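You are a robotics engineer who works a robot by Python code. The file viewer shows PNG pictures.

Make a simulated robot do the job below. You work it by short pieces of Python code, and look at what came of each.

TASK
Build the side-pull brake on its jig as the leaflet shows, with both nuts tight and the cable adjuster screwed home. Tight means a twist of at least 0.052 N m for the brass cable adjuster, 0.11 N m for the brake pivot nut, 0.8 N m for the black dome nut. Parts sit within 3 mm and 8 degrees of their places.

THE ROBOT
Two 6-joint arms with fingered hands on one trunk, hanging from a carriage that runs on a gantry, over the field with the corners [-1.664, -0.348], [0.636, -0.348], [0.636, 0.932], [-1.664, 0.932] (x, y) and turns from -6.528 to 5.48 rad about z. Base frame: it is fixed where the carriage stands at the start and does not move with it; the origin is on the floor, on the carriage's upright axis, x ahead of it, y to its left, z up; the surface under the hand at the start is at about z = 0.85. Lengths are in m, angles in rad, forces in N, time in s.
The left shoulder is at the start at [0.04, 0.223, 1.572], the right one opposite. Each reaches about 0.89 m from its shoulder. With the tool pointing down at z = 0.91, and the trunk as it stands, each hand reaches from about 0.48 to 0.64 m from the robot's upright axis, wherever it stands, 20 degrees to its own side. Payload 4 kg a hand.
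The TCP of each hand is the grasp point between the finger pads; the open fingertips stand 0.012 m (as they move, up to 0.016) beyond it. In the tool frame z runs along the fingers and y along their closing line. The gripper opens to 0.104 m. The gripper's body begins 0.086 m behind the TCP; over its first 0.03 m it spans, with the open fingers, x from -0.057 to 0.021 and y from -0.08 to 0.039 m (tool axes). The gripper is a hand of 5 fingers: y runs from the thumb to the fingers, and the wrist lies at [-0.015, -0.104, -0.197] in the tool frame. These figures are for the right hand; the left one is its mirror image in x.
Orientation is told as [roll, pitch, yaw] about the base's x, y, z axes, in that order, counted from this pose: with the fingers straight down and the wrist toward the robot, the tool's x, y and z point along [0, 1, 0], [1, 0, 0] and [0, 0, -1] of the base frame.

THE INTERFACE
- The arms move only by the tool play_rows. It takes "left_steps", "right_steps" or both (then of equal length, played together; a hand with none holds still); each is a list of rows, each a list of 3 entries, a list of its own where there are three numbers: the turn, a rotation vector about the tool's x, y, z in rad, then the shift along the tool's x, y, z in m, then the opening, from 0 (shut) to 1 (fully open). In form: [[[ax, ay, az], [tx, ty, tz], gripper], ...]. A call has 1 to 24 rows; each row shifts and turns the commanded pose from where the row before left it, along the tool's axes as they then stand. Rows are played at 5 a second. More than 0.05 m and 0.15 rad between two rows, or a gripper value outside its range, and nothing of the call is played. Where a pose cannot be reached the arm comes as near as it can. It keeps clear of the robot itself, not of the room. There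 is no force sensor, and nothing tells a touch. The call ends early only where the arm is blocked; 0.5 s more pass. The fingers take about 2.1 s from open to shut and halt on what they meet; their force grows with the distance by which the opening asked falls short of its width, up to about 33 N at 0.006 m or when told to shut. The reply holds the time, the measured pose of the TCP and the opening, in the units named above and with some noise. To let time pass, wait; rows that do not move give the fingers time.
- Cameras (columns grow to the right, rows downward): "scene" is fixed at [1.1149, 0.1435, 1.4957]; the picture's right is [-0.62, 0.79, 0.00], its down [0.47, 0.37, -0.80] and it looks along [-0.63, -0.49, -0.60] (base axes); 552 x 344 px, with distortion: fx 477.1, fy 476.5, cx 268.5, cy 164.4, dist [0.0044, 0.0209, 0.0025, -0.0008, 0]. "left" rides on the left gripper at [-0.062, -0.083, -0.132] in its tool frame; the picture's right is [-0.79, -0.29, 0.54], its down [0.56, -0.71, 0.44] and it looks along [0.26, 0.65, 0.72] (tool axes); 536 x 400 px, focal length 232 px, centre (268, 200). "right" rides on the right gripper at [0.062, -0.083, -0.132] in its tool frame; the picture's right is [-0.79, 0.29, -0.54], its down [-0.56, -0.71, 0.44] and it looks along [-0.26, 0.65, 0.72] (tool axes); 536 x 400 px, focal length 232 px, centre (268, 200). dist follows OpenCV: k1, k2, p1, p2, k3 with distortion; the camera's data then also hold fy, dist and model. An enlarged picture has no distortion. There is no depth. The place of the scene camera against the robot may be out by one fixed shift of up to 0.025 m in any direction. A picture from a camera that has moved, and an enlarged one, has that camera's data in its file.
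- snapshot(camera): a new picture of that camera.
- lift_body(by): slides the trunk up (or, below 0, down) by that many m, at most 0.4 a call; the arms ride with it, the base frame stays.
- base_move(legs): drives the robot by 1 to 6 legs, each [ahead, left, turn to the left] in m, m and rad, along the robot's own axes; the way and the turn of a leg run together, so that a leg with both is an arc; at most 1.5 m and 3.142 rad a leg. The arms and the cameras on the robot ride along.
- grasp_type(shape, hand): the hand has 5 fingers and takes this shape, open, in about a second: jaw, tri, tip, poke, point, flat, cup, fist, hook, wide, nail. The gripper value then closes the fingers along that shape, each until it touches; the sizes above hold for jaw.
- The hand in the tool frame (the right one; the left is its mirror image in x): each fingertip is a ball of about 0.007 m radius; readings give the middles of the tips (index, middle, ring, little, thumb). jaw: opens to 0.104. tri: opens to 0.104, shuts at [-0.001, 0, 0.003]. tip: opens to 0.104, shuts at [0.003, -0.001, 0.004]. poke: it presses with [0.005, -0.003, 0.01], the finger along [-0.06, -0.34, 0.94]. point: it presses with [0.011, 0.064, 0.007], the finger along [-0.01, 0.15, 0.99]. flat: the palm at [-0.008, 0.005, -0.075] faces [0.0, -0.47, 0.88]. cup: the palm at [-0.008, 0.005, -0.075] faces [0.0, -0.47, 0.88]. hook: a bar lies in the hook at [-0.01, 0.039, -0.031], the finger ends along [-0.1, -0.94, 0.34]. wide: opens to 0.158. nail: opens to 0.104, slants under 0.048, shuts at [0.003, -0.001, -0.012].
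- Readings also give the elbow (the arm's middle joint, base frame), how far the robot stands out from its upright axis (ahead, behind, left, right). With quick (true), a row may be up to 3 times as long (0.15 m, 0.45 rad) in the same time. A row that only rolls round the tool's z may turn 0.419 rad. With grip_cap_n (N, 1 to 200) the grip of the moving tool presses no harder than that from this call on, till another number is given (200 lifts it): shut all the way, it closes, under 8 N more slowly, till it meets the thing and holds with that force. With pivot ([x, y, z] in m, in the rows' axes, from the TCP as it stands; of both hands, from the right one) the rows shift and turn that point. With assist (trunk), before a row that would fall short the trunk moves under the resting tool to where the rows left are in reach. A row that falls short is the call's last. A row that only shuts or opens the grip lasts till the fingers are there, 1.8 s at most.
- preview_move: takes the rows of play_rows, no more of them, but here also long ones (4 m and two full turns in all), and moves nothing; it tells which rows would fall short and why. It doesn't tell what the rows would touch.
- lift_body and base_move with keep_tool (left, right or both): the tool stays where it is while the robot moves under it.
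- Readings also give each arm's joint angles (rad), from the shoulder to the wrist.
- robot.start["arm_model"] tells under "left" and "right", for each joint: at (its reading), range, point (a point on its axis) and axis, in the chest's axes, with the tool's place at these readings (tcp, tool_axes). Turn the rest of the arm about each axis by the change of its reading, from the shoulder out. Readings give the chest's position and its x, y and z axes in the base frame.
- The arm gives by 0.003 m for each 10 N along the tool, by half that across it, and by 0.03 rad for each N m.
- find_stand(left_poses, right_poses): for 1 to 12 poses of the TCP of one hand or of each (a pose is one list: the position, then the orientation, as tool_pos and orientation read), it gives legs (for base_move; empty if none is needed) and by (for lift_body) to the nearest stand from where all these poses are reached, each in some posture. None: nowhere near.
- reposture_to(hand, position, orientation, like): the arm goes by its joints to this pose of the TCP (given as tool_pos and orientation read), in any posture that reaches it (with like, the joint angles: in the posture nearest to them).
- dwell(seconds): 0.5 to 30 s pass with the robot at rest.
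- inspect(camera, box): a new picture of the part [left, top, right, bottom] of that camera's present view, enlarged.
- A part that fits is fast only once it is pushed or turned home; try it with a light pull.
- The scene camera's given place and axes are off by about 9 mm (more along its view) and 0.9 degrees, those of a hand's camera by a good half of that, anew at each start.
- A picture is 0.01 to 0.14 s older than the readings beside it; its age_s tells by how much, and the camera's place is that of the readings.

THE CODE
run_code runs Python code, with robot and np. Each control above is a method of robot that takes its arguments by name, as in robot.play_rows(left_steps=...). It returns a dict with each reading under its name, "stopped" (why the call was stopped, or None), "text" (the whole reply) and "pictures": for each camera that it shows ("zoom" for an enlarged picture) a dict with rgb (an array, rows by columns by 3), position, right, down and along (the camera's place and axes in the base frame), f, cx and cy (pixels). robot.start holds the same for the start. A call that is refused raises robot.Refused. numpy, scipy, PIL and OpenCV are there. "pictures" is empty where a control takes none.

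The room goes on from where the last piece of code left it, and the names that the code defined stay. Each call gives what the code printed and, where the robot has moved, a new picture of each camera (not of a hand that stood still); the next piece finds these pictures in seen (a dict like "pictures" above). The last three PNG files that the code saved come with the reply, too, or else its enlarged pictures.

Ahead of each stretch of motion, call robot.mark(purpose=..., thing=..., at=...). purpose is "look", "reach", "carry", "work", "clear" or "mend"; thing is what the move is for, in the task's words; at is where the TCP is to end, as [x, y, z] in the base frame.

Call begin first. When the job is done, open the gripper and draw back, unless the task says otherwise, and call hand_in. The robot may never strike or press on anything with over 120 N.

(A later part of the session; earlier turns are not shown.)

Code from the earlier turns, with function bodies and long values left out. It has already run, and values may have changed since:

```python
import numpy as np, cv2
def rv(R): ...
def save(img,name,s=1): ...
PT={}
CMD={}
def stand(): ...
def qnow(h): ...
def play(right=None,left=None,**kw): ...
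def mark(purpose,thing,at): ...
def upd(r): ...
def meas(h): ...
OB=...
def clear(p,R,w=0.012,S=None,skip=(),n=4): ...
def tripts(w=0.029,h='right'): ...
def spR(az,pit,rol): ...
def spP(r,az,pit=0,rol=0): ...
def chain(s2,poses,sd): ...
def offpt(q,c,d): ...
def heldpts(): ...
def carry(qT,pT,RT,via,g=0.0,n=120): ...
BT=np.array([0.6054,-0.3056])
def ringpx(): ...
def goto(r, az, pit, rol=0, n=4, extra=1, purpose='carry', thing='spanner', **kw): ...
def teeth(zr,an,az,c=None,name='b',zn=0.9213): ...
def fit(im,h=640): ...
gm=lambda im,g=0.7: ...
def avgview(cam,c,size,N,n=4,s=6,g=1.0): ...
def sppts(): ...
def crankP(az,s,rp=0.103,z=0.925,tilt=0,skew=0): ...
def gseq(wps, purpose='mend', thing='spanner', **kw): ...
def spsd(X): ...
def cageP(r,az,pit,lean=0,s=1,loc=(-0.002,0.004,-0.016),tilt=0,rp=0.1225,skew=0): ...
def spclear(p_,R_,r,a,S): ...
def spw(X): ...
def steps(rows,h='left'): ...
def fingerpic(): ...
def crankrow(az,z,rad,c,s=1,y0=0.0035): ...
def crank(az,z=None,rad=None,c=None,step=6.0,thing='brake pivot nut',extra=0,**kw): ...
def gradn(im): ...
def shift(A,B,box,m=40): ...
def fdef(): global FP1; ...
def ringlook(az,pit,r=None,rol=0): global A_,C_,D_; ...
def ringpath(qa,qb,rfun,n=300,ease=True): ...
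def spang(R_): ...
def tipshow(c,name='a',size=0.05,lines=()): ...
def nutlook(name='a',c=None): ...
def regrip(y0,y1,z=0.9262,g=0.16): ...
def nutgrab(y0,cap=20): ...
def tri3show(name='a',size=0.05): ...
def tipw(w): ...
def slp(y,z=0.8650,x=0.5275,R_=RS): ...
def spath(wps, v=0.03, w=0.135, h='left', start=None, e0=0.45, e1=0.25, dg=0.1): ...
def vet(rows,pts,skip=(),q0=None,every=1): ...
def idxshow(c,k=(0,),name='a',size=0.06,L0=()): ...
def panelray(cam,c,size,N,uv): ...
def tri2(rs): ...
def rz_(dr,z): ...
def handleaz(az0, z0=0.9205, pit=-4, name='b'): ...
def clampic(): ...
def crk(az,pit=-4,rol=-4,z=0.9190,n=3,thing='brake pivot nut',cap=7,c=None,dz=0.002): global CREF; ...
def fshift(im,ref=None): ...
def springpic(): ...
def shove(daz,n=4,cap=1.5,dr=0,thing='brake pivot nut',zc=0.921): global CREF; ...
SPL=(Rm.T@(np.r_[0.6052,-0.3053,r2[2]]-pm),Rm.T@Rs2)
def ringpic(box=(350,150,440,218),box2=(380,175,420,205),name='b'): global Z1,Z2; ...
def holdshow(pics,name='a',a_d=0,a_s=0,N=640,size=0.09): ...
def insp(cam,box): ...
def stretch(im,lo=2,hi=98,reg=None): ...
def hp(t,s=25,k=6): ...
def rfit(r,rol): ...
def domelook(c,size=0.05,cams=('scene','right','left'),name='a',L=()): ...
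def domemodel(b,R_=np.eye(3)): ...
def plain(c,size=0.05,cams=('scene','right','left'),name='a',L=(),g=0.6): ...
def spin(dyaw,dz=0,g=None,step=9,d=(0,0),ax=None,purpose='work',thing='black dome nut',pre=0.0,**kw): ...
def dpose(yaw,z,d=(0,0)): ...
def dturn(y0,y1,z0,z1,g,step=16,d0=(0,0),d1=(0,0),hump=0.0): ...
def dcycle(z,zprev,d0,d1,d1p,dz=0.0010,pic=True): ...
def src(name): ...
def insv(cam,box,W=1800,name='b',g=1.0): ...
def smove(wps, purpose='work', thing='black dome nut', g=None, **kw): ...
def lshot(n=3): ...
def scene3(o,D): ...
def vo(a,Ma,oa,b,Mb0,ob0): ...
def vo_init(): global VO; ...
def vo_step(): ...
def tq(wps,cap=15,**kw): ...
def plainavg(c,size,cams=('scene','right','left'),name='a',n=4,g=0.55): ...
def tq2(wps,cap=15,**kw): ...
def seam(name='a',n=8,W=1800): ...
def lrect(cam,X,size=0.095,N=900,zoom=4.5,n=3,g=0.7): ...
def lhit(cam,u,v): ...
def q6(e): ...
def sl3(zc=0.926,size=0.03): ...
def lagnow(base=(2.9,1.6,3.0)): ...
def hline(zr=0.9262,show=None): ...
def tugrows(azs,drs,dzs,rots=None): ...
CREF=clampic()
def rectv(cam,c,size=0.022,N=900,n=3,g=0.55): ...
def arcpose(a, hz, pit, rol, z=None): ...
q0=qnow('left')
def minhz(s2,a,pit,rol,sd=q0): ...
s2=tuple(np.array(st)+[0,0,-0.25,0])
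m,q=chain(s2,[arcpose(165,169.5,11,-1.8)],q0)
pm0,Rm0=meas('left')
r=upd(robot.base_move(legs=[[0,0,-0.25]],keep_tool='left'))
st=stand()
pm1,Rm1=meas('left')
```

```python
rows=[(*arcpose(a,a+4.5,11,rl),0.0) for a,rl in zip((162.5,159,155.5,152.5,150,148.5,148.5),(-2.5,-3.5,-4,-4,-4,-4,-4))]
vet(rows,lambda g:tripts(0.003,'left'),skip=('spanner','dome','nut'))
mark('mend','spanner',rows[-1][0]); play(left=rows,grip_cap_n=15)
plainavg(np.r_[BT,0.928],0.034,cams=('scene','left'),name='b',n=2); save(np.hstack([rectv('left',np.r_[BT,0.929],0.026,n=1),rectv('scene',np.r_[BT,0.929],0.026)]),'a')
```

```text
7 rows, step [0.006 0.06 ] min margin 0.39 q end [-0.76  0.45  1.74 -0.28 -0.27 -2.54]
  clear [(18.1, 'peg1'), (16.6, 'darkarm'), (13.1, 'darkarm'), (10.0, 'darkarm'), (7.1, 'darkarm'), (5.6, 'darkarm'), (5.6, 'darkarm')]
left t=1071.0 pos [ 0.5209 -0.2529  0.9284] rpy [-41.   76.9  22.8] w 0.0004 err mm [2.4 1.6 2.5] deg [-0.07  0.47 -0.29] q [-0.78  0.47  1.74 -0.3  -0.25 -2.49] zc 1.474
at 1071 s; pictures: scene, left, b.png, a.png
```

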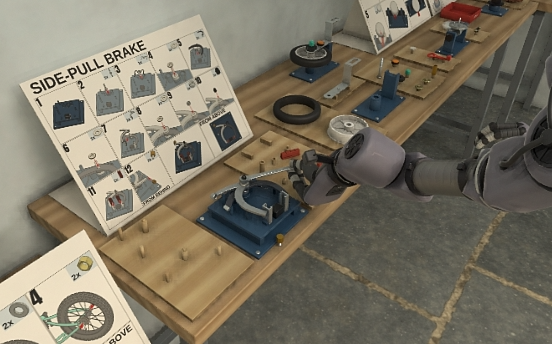

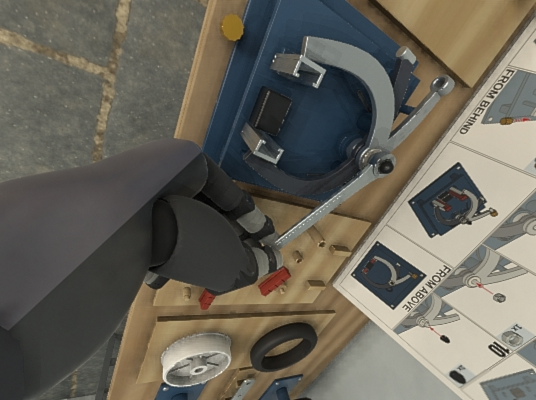

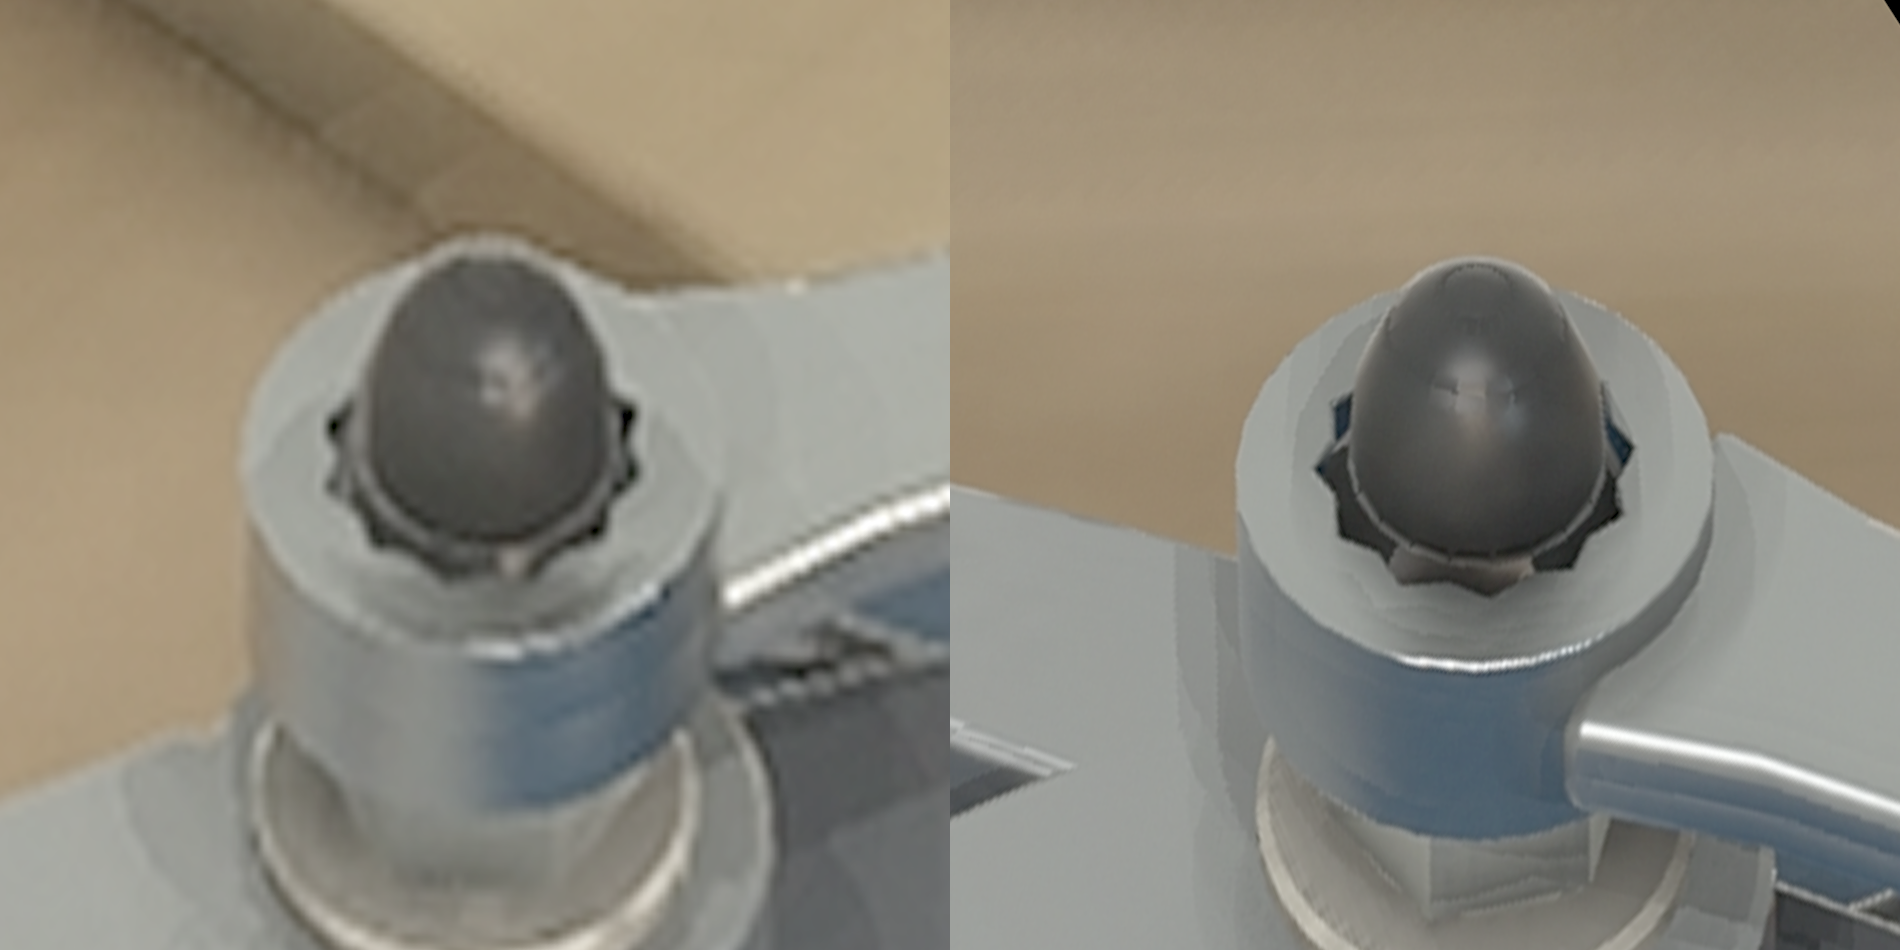

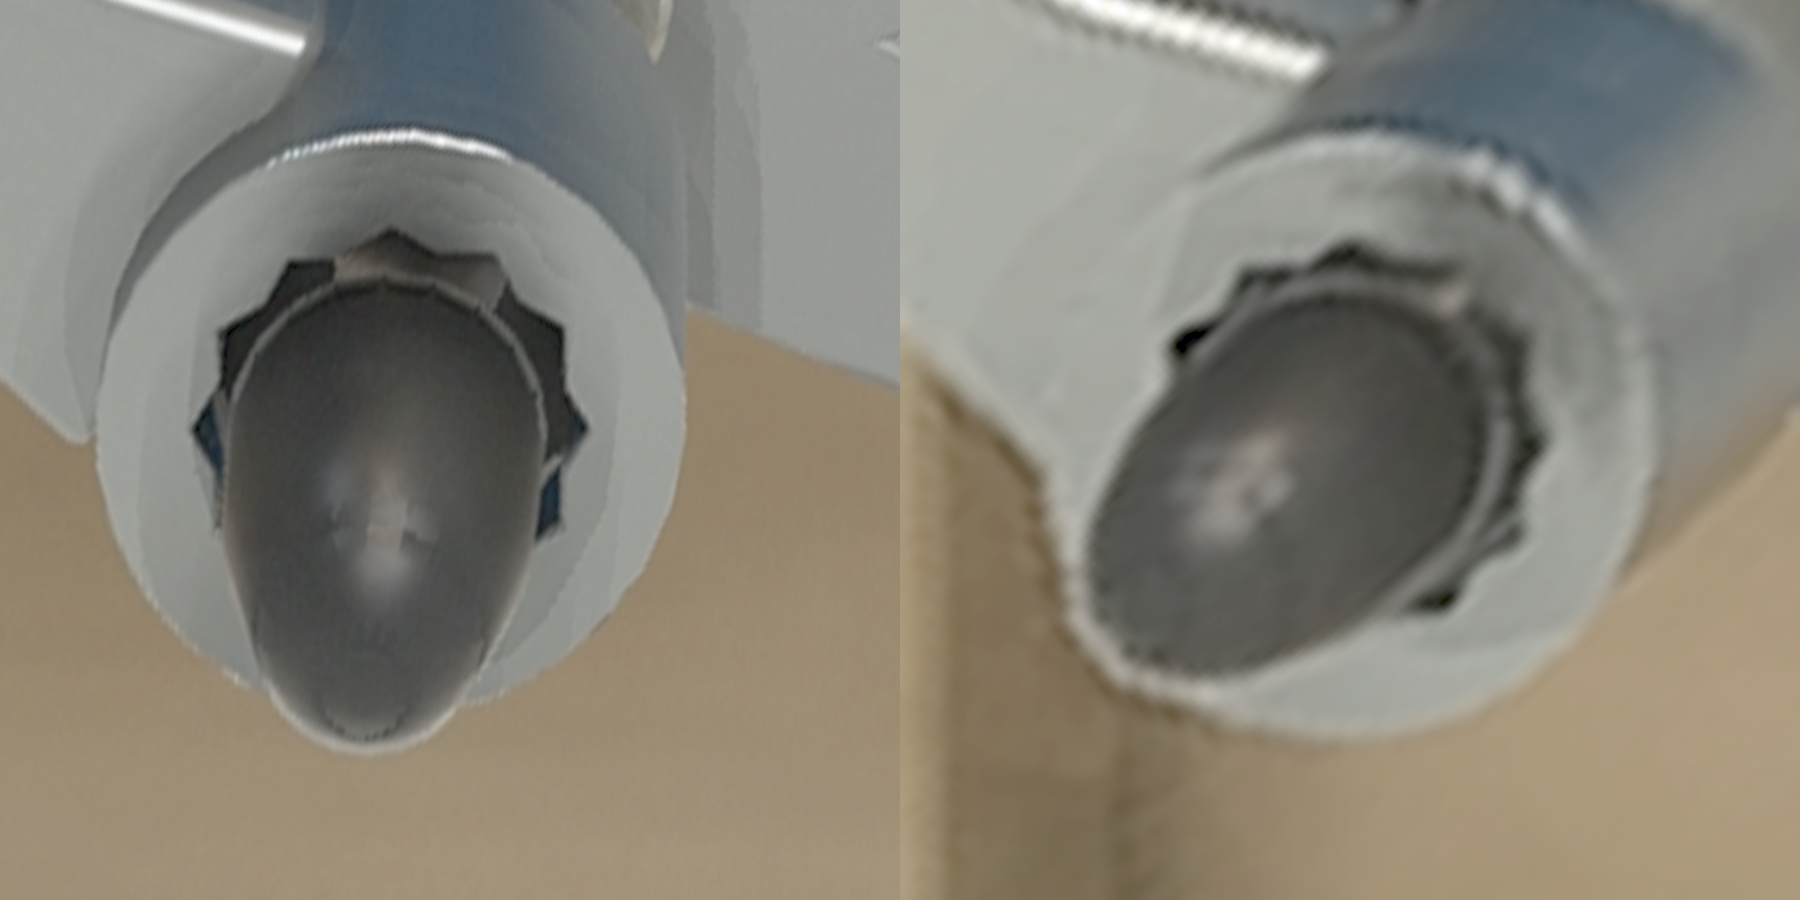

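```python
qn=qnow('left')
for sk,rl,dz in [(4.5,-4,0),(10,-4,2),(14,-4,2),(10,-12,2),(14,-12,2),(10,-20,2),(14,-18,3)]:
    ps=[arcpose(a,a+4.5+(sk-4.5)*t,11,-4+(rl+4)*t) for a,t in ((146,0.3),(143,0.7),(140,1),(137,1),(134,1))]; ps=[(p_+[0,0,dz*0.001],R_) for p_,R_ in ps]
    m,q=chain(st,ps,qn); print(sk,rl,dz,np.round(m,2),q.round(2),[clear(*x,S=tripts(0.003,'left'),skip=('spanner','dome','nut'),n=1)[0] for x in ps])
```

```text
4.5 -4 0 [ 0.37  0.33  0.22  0.08 -1.  ] [-0.86  0.6   1.76  0.25 -0.12 -3.  ] [(3.4, 'darkarm', 9), (1.7, 'darkarm', 7), (-1.6, 'darkarm', 7), (-3.7, 'darkarm', 7), (-5.2, 'darkarm', 6)]
10 -4 2 [0.37 0.35 0.34 0.32 0.3 ] [-0.85  0.55  1.71 -0.19 -0.11 -2.63] [(4.9, 'darkarm', 9), (4.0, 'darkarm', 7), (2.0, 'darkarm', 7), (-0.0, 'darkarm', 7), (-2.3, 'darkarm', 6)]
14 -4 2 [ 0.37  0.36  0.35  0.33 -1.  ] [-0.84  0.55  1.66 -0.58 -0.1  -2.19] [(6.0, 'darkarm', 9), (5.8, 'darkarm', 7), (4.8, 'darkarm', 7), (2.6, 'darkarm', 6), (-0.2, 'darkarm', 6)]
10 -12 2 [0.37 0.3  0.26 0.22 0.17] [-0.86  0.59  1.86  0.05 -0.38 -2.83] [(5.5, 'darkarm', 9), (4.5, 'darkarm', 7), (3.6, 'darkarm', 7), (1.5, 'darkarm', 6), (-0.7, 'darkarm', 6)]
14 -12 2 [0.37 0.36 0.33 0.3  0.26] [-0.85  0.55  1.86 -0.03 -0.42 -2.74] [(6.6, 'darkarm', 9), (6.5, 'darkarm', 7), (6.6, 'darkarm', 7), (3.7, 'darkarm', 6), (1.6, 'darkarm', 6)]
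10 -20 2 [0.31 0.23 0.18 0.15 0.12] [-0.84  0.61  1.94  0.14 -0.62 -2.88] [(6.4, 'darkarm', 9), (5.7, 'darkarm', 7), (6.7, 'darkarm', 6), (4.4, 'darkarm', 6), (3.0, 'darkarm', 6)]
14 -18 3 [0.35 0.29 0.26 0.23 0.2 ] [-0.83  0.57  1.93  0.07 -0.6  -2.8 ] [(7.2, 'darkarm', 7), (7.5, 'darkarm', 7), (8.6, 'darkarm', 6), (6.1, 'darkarm', 6), (4.5, 'darkarm', 5)]
at 1071 s; pictures: none, as the robot has not moved
```

```python
def arc2(a,sk,rl,dz,pit=11): 
    p_,R_=arcpose(a,a+sk,pit,rl); return (p_+[0,0,dz*0.001],R_,0.0)
rows=[arc2(147,6,-8,0.6),arc2(144.5,8,-12,1.2),arc2(142,10,-15,1.8),arc2(140,10,-16,2),arc2(138.5,10,-16,2),arc2(138.5,10,-16,2)]
vet(rows,lambda g:tripts(0.003,'left'),skip=('spanner','dome','nut'))
mark('mend','spanner',rows[-1][0]); play(left=rows,grip_cap_n=15)
plainavg(np.r_[BT,0.928],0.034,cams=('scene','left'),name='b',n=2); save(np.hstack([rectv('left',np.r_[BT,0.929],0.026,n=1),rectv('scene',np.r_[BT,0.929],0.026)]),'a')
```

```text
6 rows, step [0.004 0.07 ] min margin 0.2 q end [-0.81  0.54  1.91  0.05 -0.57 -2.81]
  clear [(6.5, 'darkarm'), (6.1, 'darkarm'), (6.0, 'darkarm'), (5.0, 'darkarm'), (4.0, 'darkarm'), (4.0, 'darkarm')]
left t=1072.5 pos [ 0.5315 -0.241   0.9313] rpy [-23.1  66.5  37.4] w 0.0004 err mm [ 2.7 -0.1  3.4] deg [-0.33  0.23 -0.45] q [-0.83  0.57  1.92  0.04 -0.55 -2.78] zc 1.474
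at 1072 s; pictures: scene, left, b.png, a.png
```

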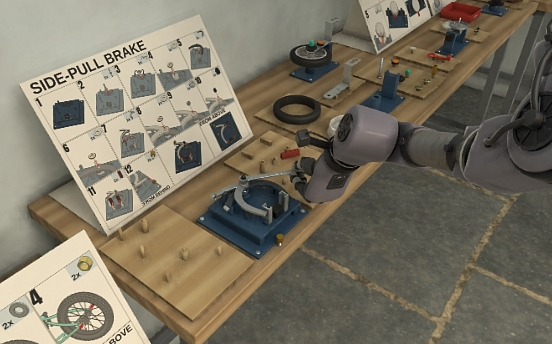

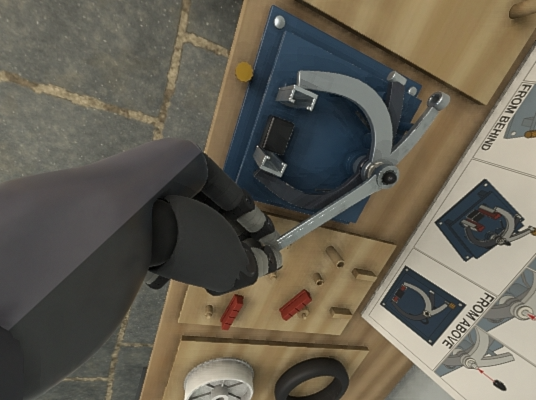

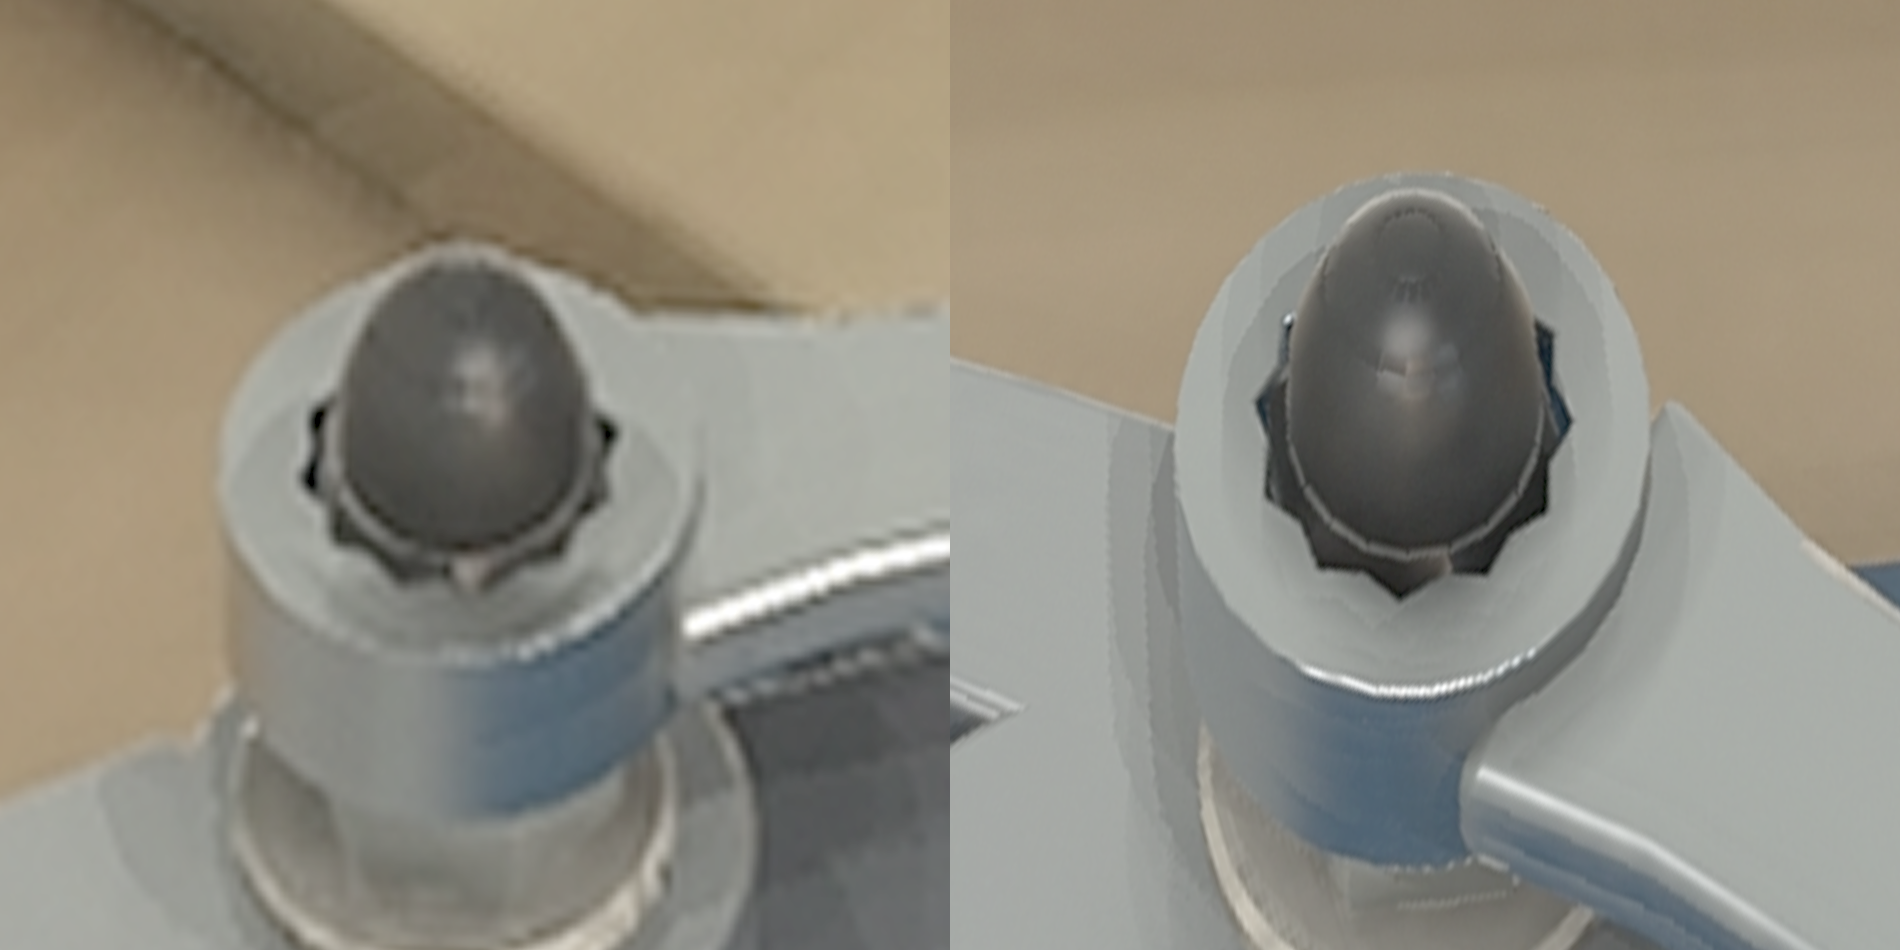

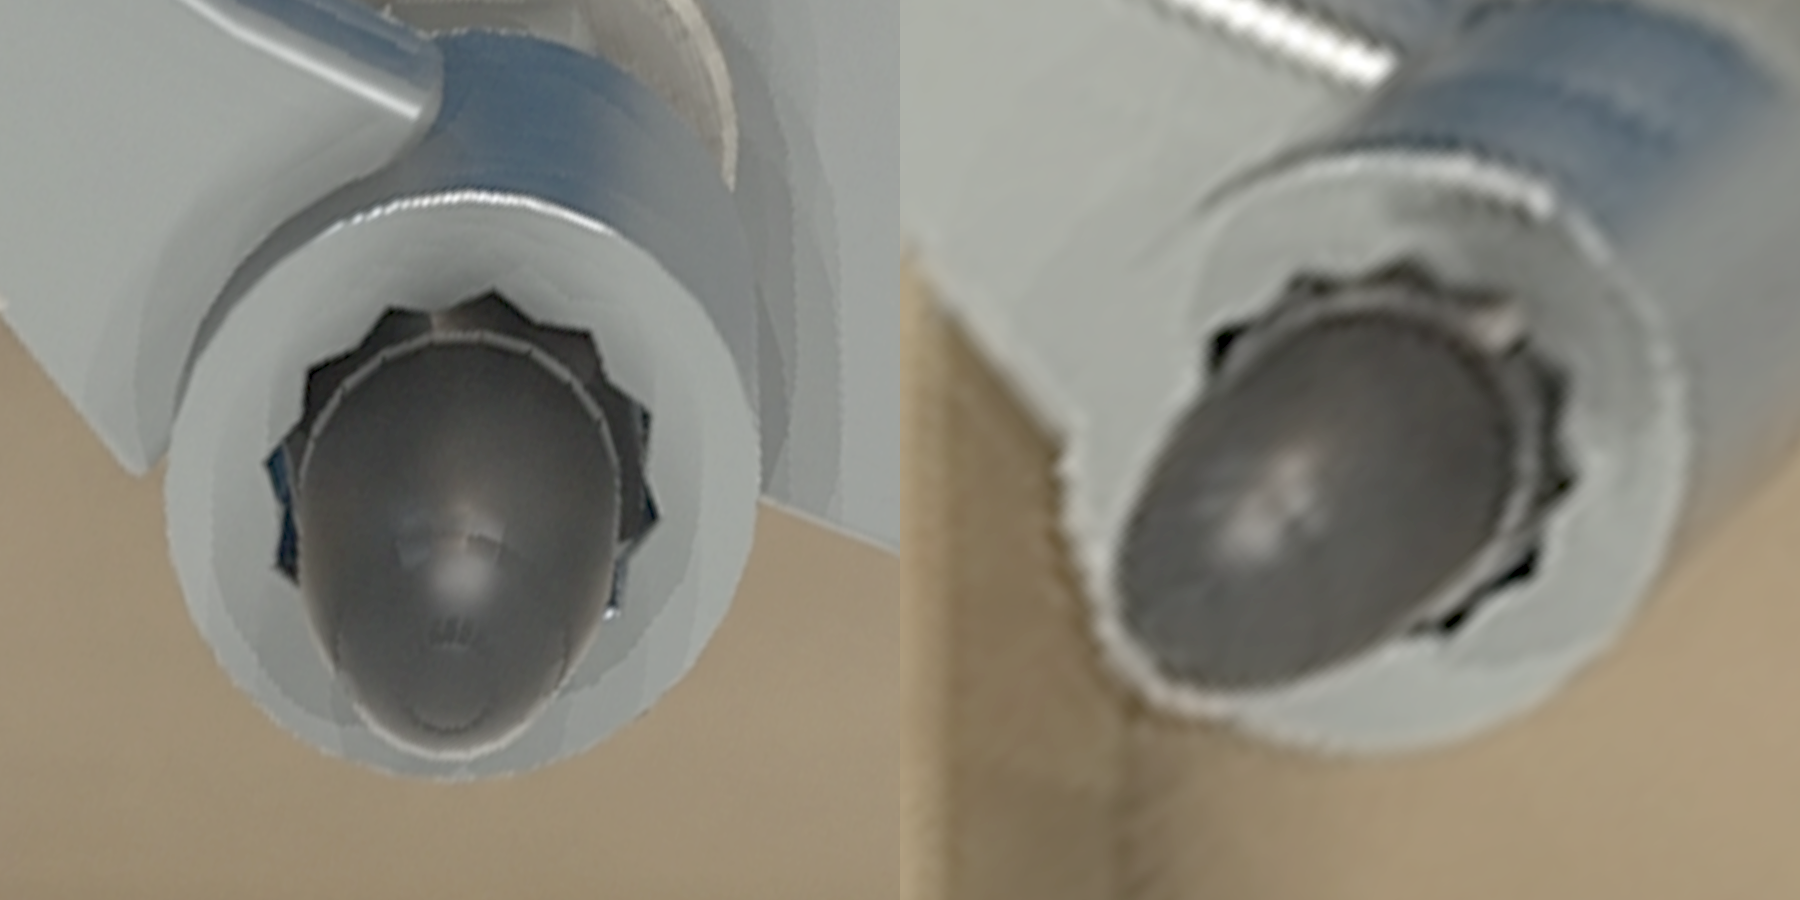

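```python
rows=[arc2(a,10,-17,2) for a in (142,149,156,162,166,167,167)]+[arc2(141.6,10.0,-18,2.5),arc2(133.5,12.5,-19,3),arc2(139,10,-17,2.5),arc2(139.5,10,-17,2.5)]
rows[7]=(rows[7][0]+0.002*spR(141.6,0,0)[:,0],rows[7][1],0.0)
vet(rows,lambda g:tripts(0.003,'left'),skip=('spanner','dome','nut')); assert steps(rows)[1]<0.45
mark('mend','spanner',rows[-1][0]); play(left=rows,grip_cap_n=18,quick=True)
plainavg(np.r_[BT,0.930],0.04,cams=('scene','left'),name='b',n=2); save(np.hstack([rectv('left',np.r_[BT,0.929],0.026,n=1),rectv('scene',np.r_[BT,0.929],0.026)]),'a')
```

```text
11 rows, step [0.043 0.44 ] min margin 0.17 q end [-0.8   0.53  1.93  0.05 -0.61 -2.8 ]
  clear [(6.8, 'darkarm'), (13.9, 'darkarm'), (21.5, 'darkarm'), (27.1, 'darkarm'), (29.5, 'peg1'), (29.5, 'peg1'), (29.5, 'peg1'), (9.0, 'darkarm'), (4.0, 'darkarm'), (5.0, 'darkarm'), (5.4, 'darkarm')]
left t=1074.9 pos [ 0.5304 -0.2401  0.9305] rpy [-21.5  65.7  40. ] w 0.0004 err mm [2.8 2.1 2.1] deg [-0.17  0.51 -0.51] q [-0.82  0.56  1.93  0.05 -0.59 -2.78] zc 1.474
at 1075 s; pictures: scene, b.png, a.png
```

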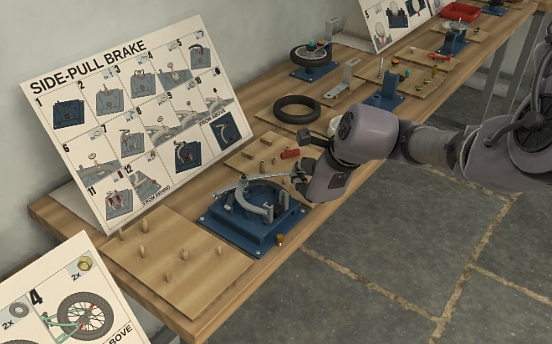

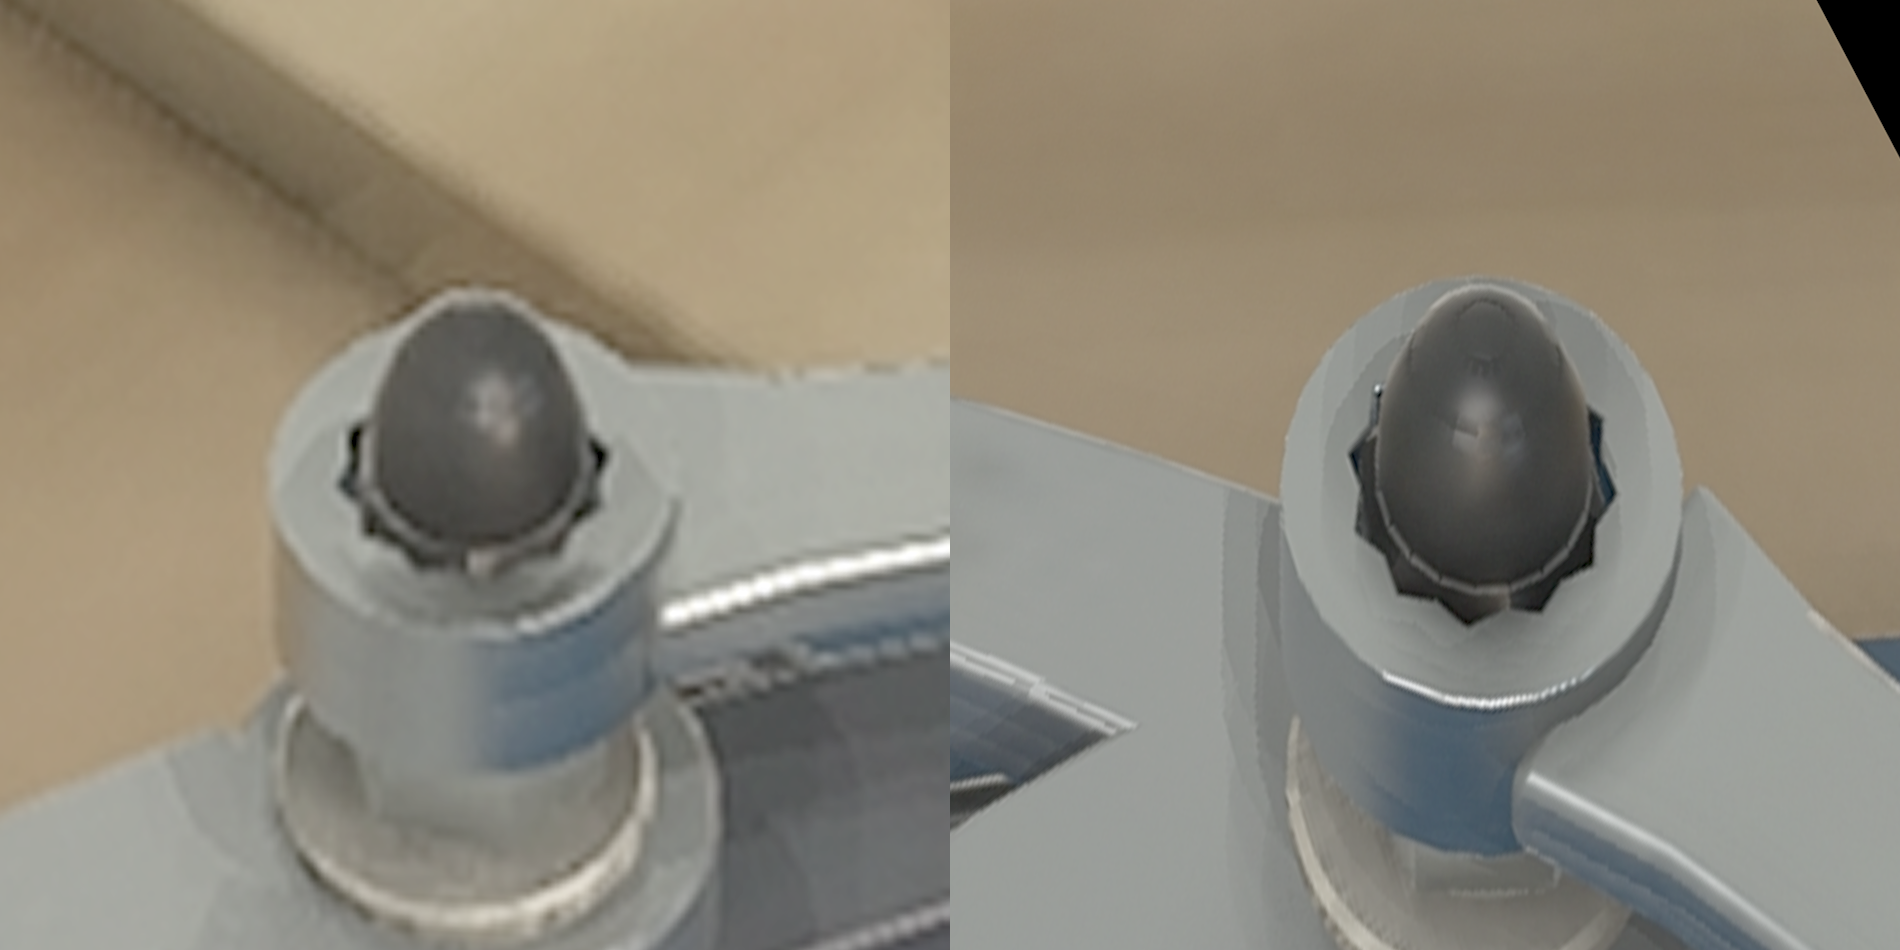

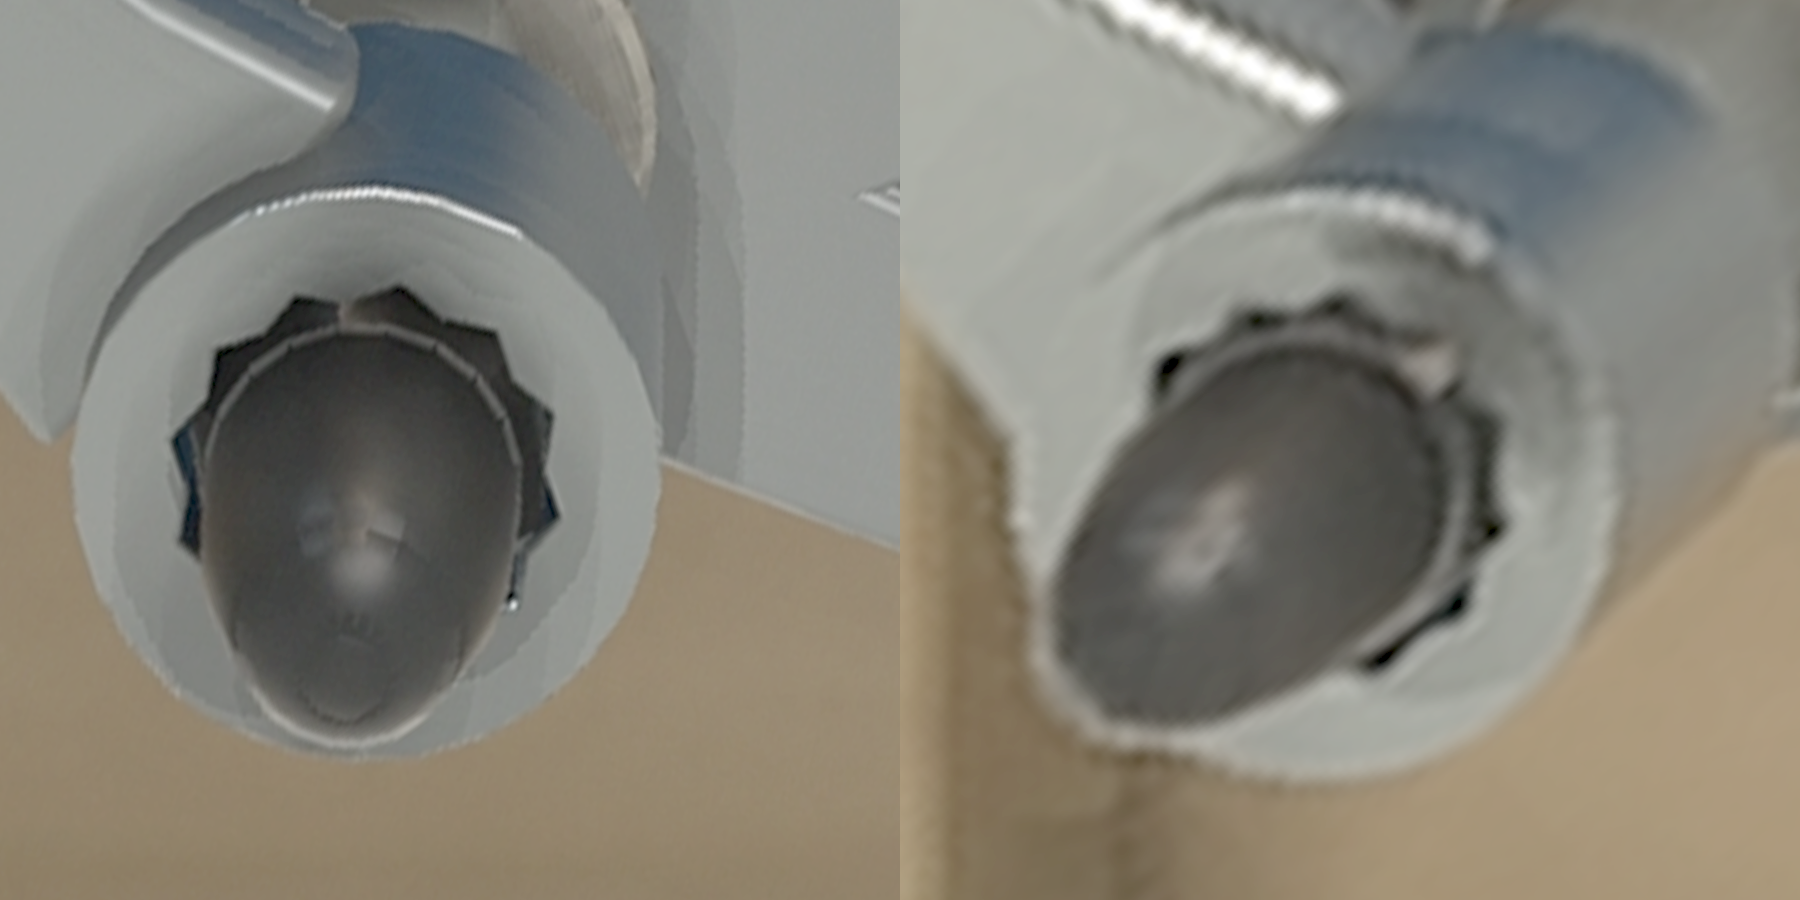

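```python
C0=np.array([0.6026,-0.3075]); p,R=CMD['left']; v=p[:2]-C0; print(np.linalg.norm(v),np.degrees(np.arctan2(v[1],v[0]))%360,p[2],spang(R))
for a in (165,150,140):
    v=arcpose(a,a,11,0)[0][:2]-C0; print(a,np.linalg.norm(v),np.degrees(np.arctan2(v[1],v[0]))%360)
def arc3(a,sk,pit,rl,z,r=0.0990,off=-1.6):
    t=np.radians(a+off); return (np.r_[C0+r*np.array([np.cos(t),np.sin(t)]),z],spR(a+sk,pit,rl)@SPL[1].T,0.0)
A=np.array([142,148,155,162,169,176,183,190,197,204,211,218,223,226,226])
f=lambda y:np.interp(A,[139.5,165,200,226],y)
rowsB=[arc3(a,sk,pit,rl,z) for a,sk,pit,rl,z in zip(A,f([10,4,0,-2]),f([11,4,-1.5,-1.7]),f([-17,-11,-9,-9]),f([0.9284,0.9262,0.9258,0.9256]))]
qe=vet(rowsB,lambda g:tripts(0.003,'left'),skip=('spanner','dome','nut'))
def tugp(a):
    g=lambda y:np.interp(a,[147,173,200,226],y); return arc3(a,g([7,3,0,-2]),g([3,0,-1.7,-1.7]),g([-13,-10,-9,-9]),g([0.9272,0.9264,0.9260,0.9256]),r=0.099+g([0,0.003,0.003,0]))
vet([tugp(a) for a in np.linspace(226,146,17)],lambda g:tripts(0.003,'left'),skip=('spanner','dome','nut'),q0=qe)
```

```text
0.09944692980802369 138.95196703223814 0.9283859205132449 [149.5  11.  -17. ]
165 0.09945271442673757 164.01966930758246
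150 0.0994892287318596 149.2744275191331
140 0.09945019878691648 139.44363001185891
15 rows, step [0.012 0.113] min margin 0.23 q end [-0.09  0.2   1.45 -0.45 -1.13 -1.69]
  clear [(5.9, 'darkarm'), (10.5, 'darkarm'), (16.9, 'darkarm'), (23.2, 'darkarm'), (24.3, 'peg1'), (27.3, 'peg1'), (27.4, 'peg4'), (23.8, 'peg4'), (21.2, 'tube2'), (15.9, 'tube2'), (12.4, 'tube2'), (9.5, 'tube2'), (7.2, 'tube2'), (6.9, 'tube2'), (6.9, 'tube2')]
17 rows, step [0.135 1.311] min margin 0.24 q end [-0.8   0.57  1.9   0.19 -0.5  -2.76]
  clear [(6.9, 'tube2'), (7.8, 'tube2'), (10.2, 'tube2'), (12.7, 'tube2'), (15.2, 'tube2'), (18.7, 'tube2'), (22.4, 'tube2'), (23.5, 'peg4'), (25.2, 'peg4'), (27.9, 'peg4'), (28.0, 'peg1'), (25.3, 'peg1'), (24.7, 'peg1'), (24.7, 'darkarm'), (19.2, 'darkarm'), (13.8, 'darkarm'), (8.8, 'darkarm')]
at 1075 s; pictures: none, as the robot has not moved
```

```python
def arc3(a,sk,pit,rl,z,r=0.0994,off=-0.8):
    t=np.radians(a+off); return (np.r_[C0+r*np.array([np.cos(t),np.sin(t)]),z],spR(a+sk,pit,rl)@SPL[1].T,0.0)
A=np.array([142,148,155,162,168,174,180,186,192,198,205,212,218,222,224.5,224.5])
f=lambda y:np.interp(A,[139.5,165,200,224.5],y)
rowsB=[arc3(a,sk,pit,rl,z) for a,sk,pit,rl,z in zip(A,f([10,4,0,-2]),f([11,4,-1.5,-1.7]),f([-17,-11,-9,-9]),f([0.9284,0.9262,0.9258,0.9256]))]
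mark('mend','spanner',rowsB[-1][0]); play(left=rowsB,grip_cap_n=20)
plainavg(np.r_[BT,0.926],0.034,cams=('scene','left'),name='b',n=2); save(np.hstack([rectv('left',np.r_[BT,0.929],0.026,n=1),rectv('scene',np.r_[BT,0.929],0.026)]),'a'); im2=clampic(); save(np.hstack([im2,np.dstack([CREF.mean(2),im2.mean(2),im2.mean(2)]).astype(np.uint8)]),'c')
```

```text
left t=1078.3 pos [ 0.532  -0.3739  0.931 ] rpy [ 14.1  74.5 146.7] w 0.0004 err mm [1.3 2.3 5.4] deg [-0.19 -0.19  0.19] q [-0.12  0.21  1.49 -0.44 -1.13 -1.72] zc 1.4723
at 1080 s; pictures: scene, left, b.png, a.png, c.png
```

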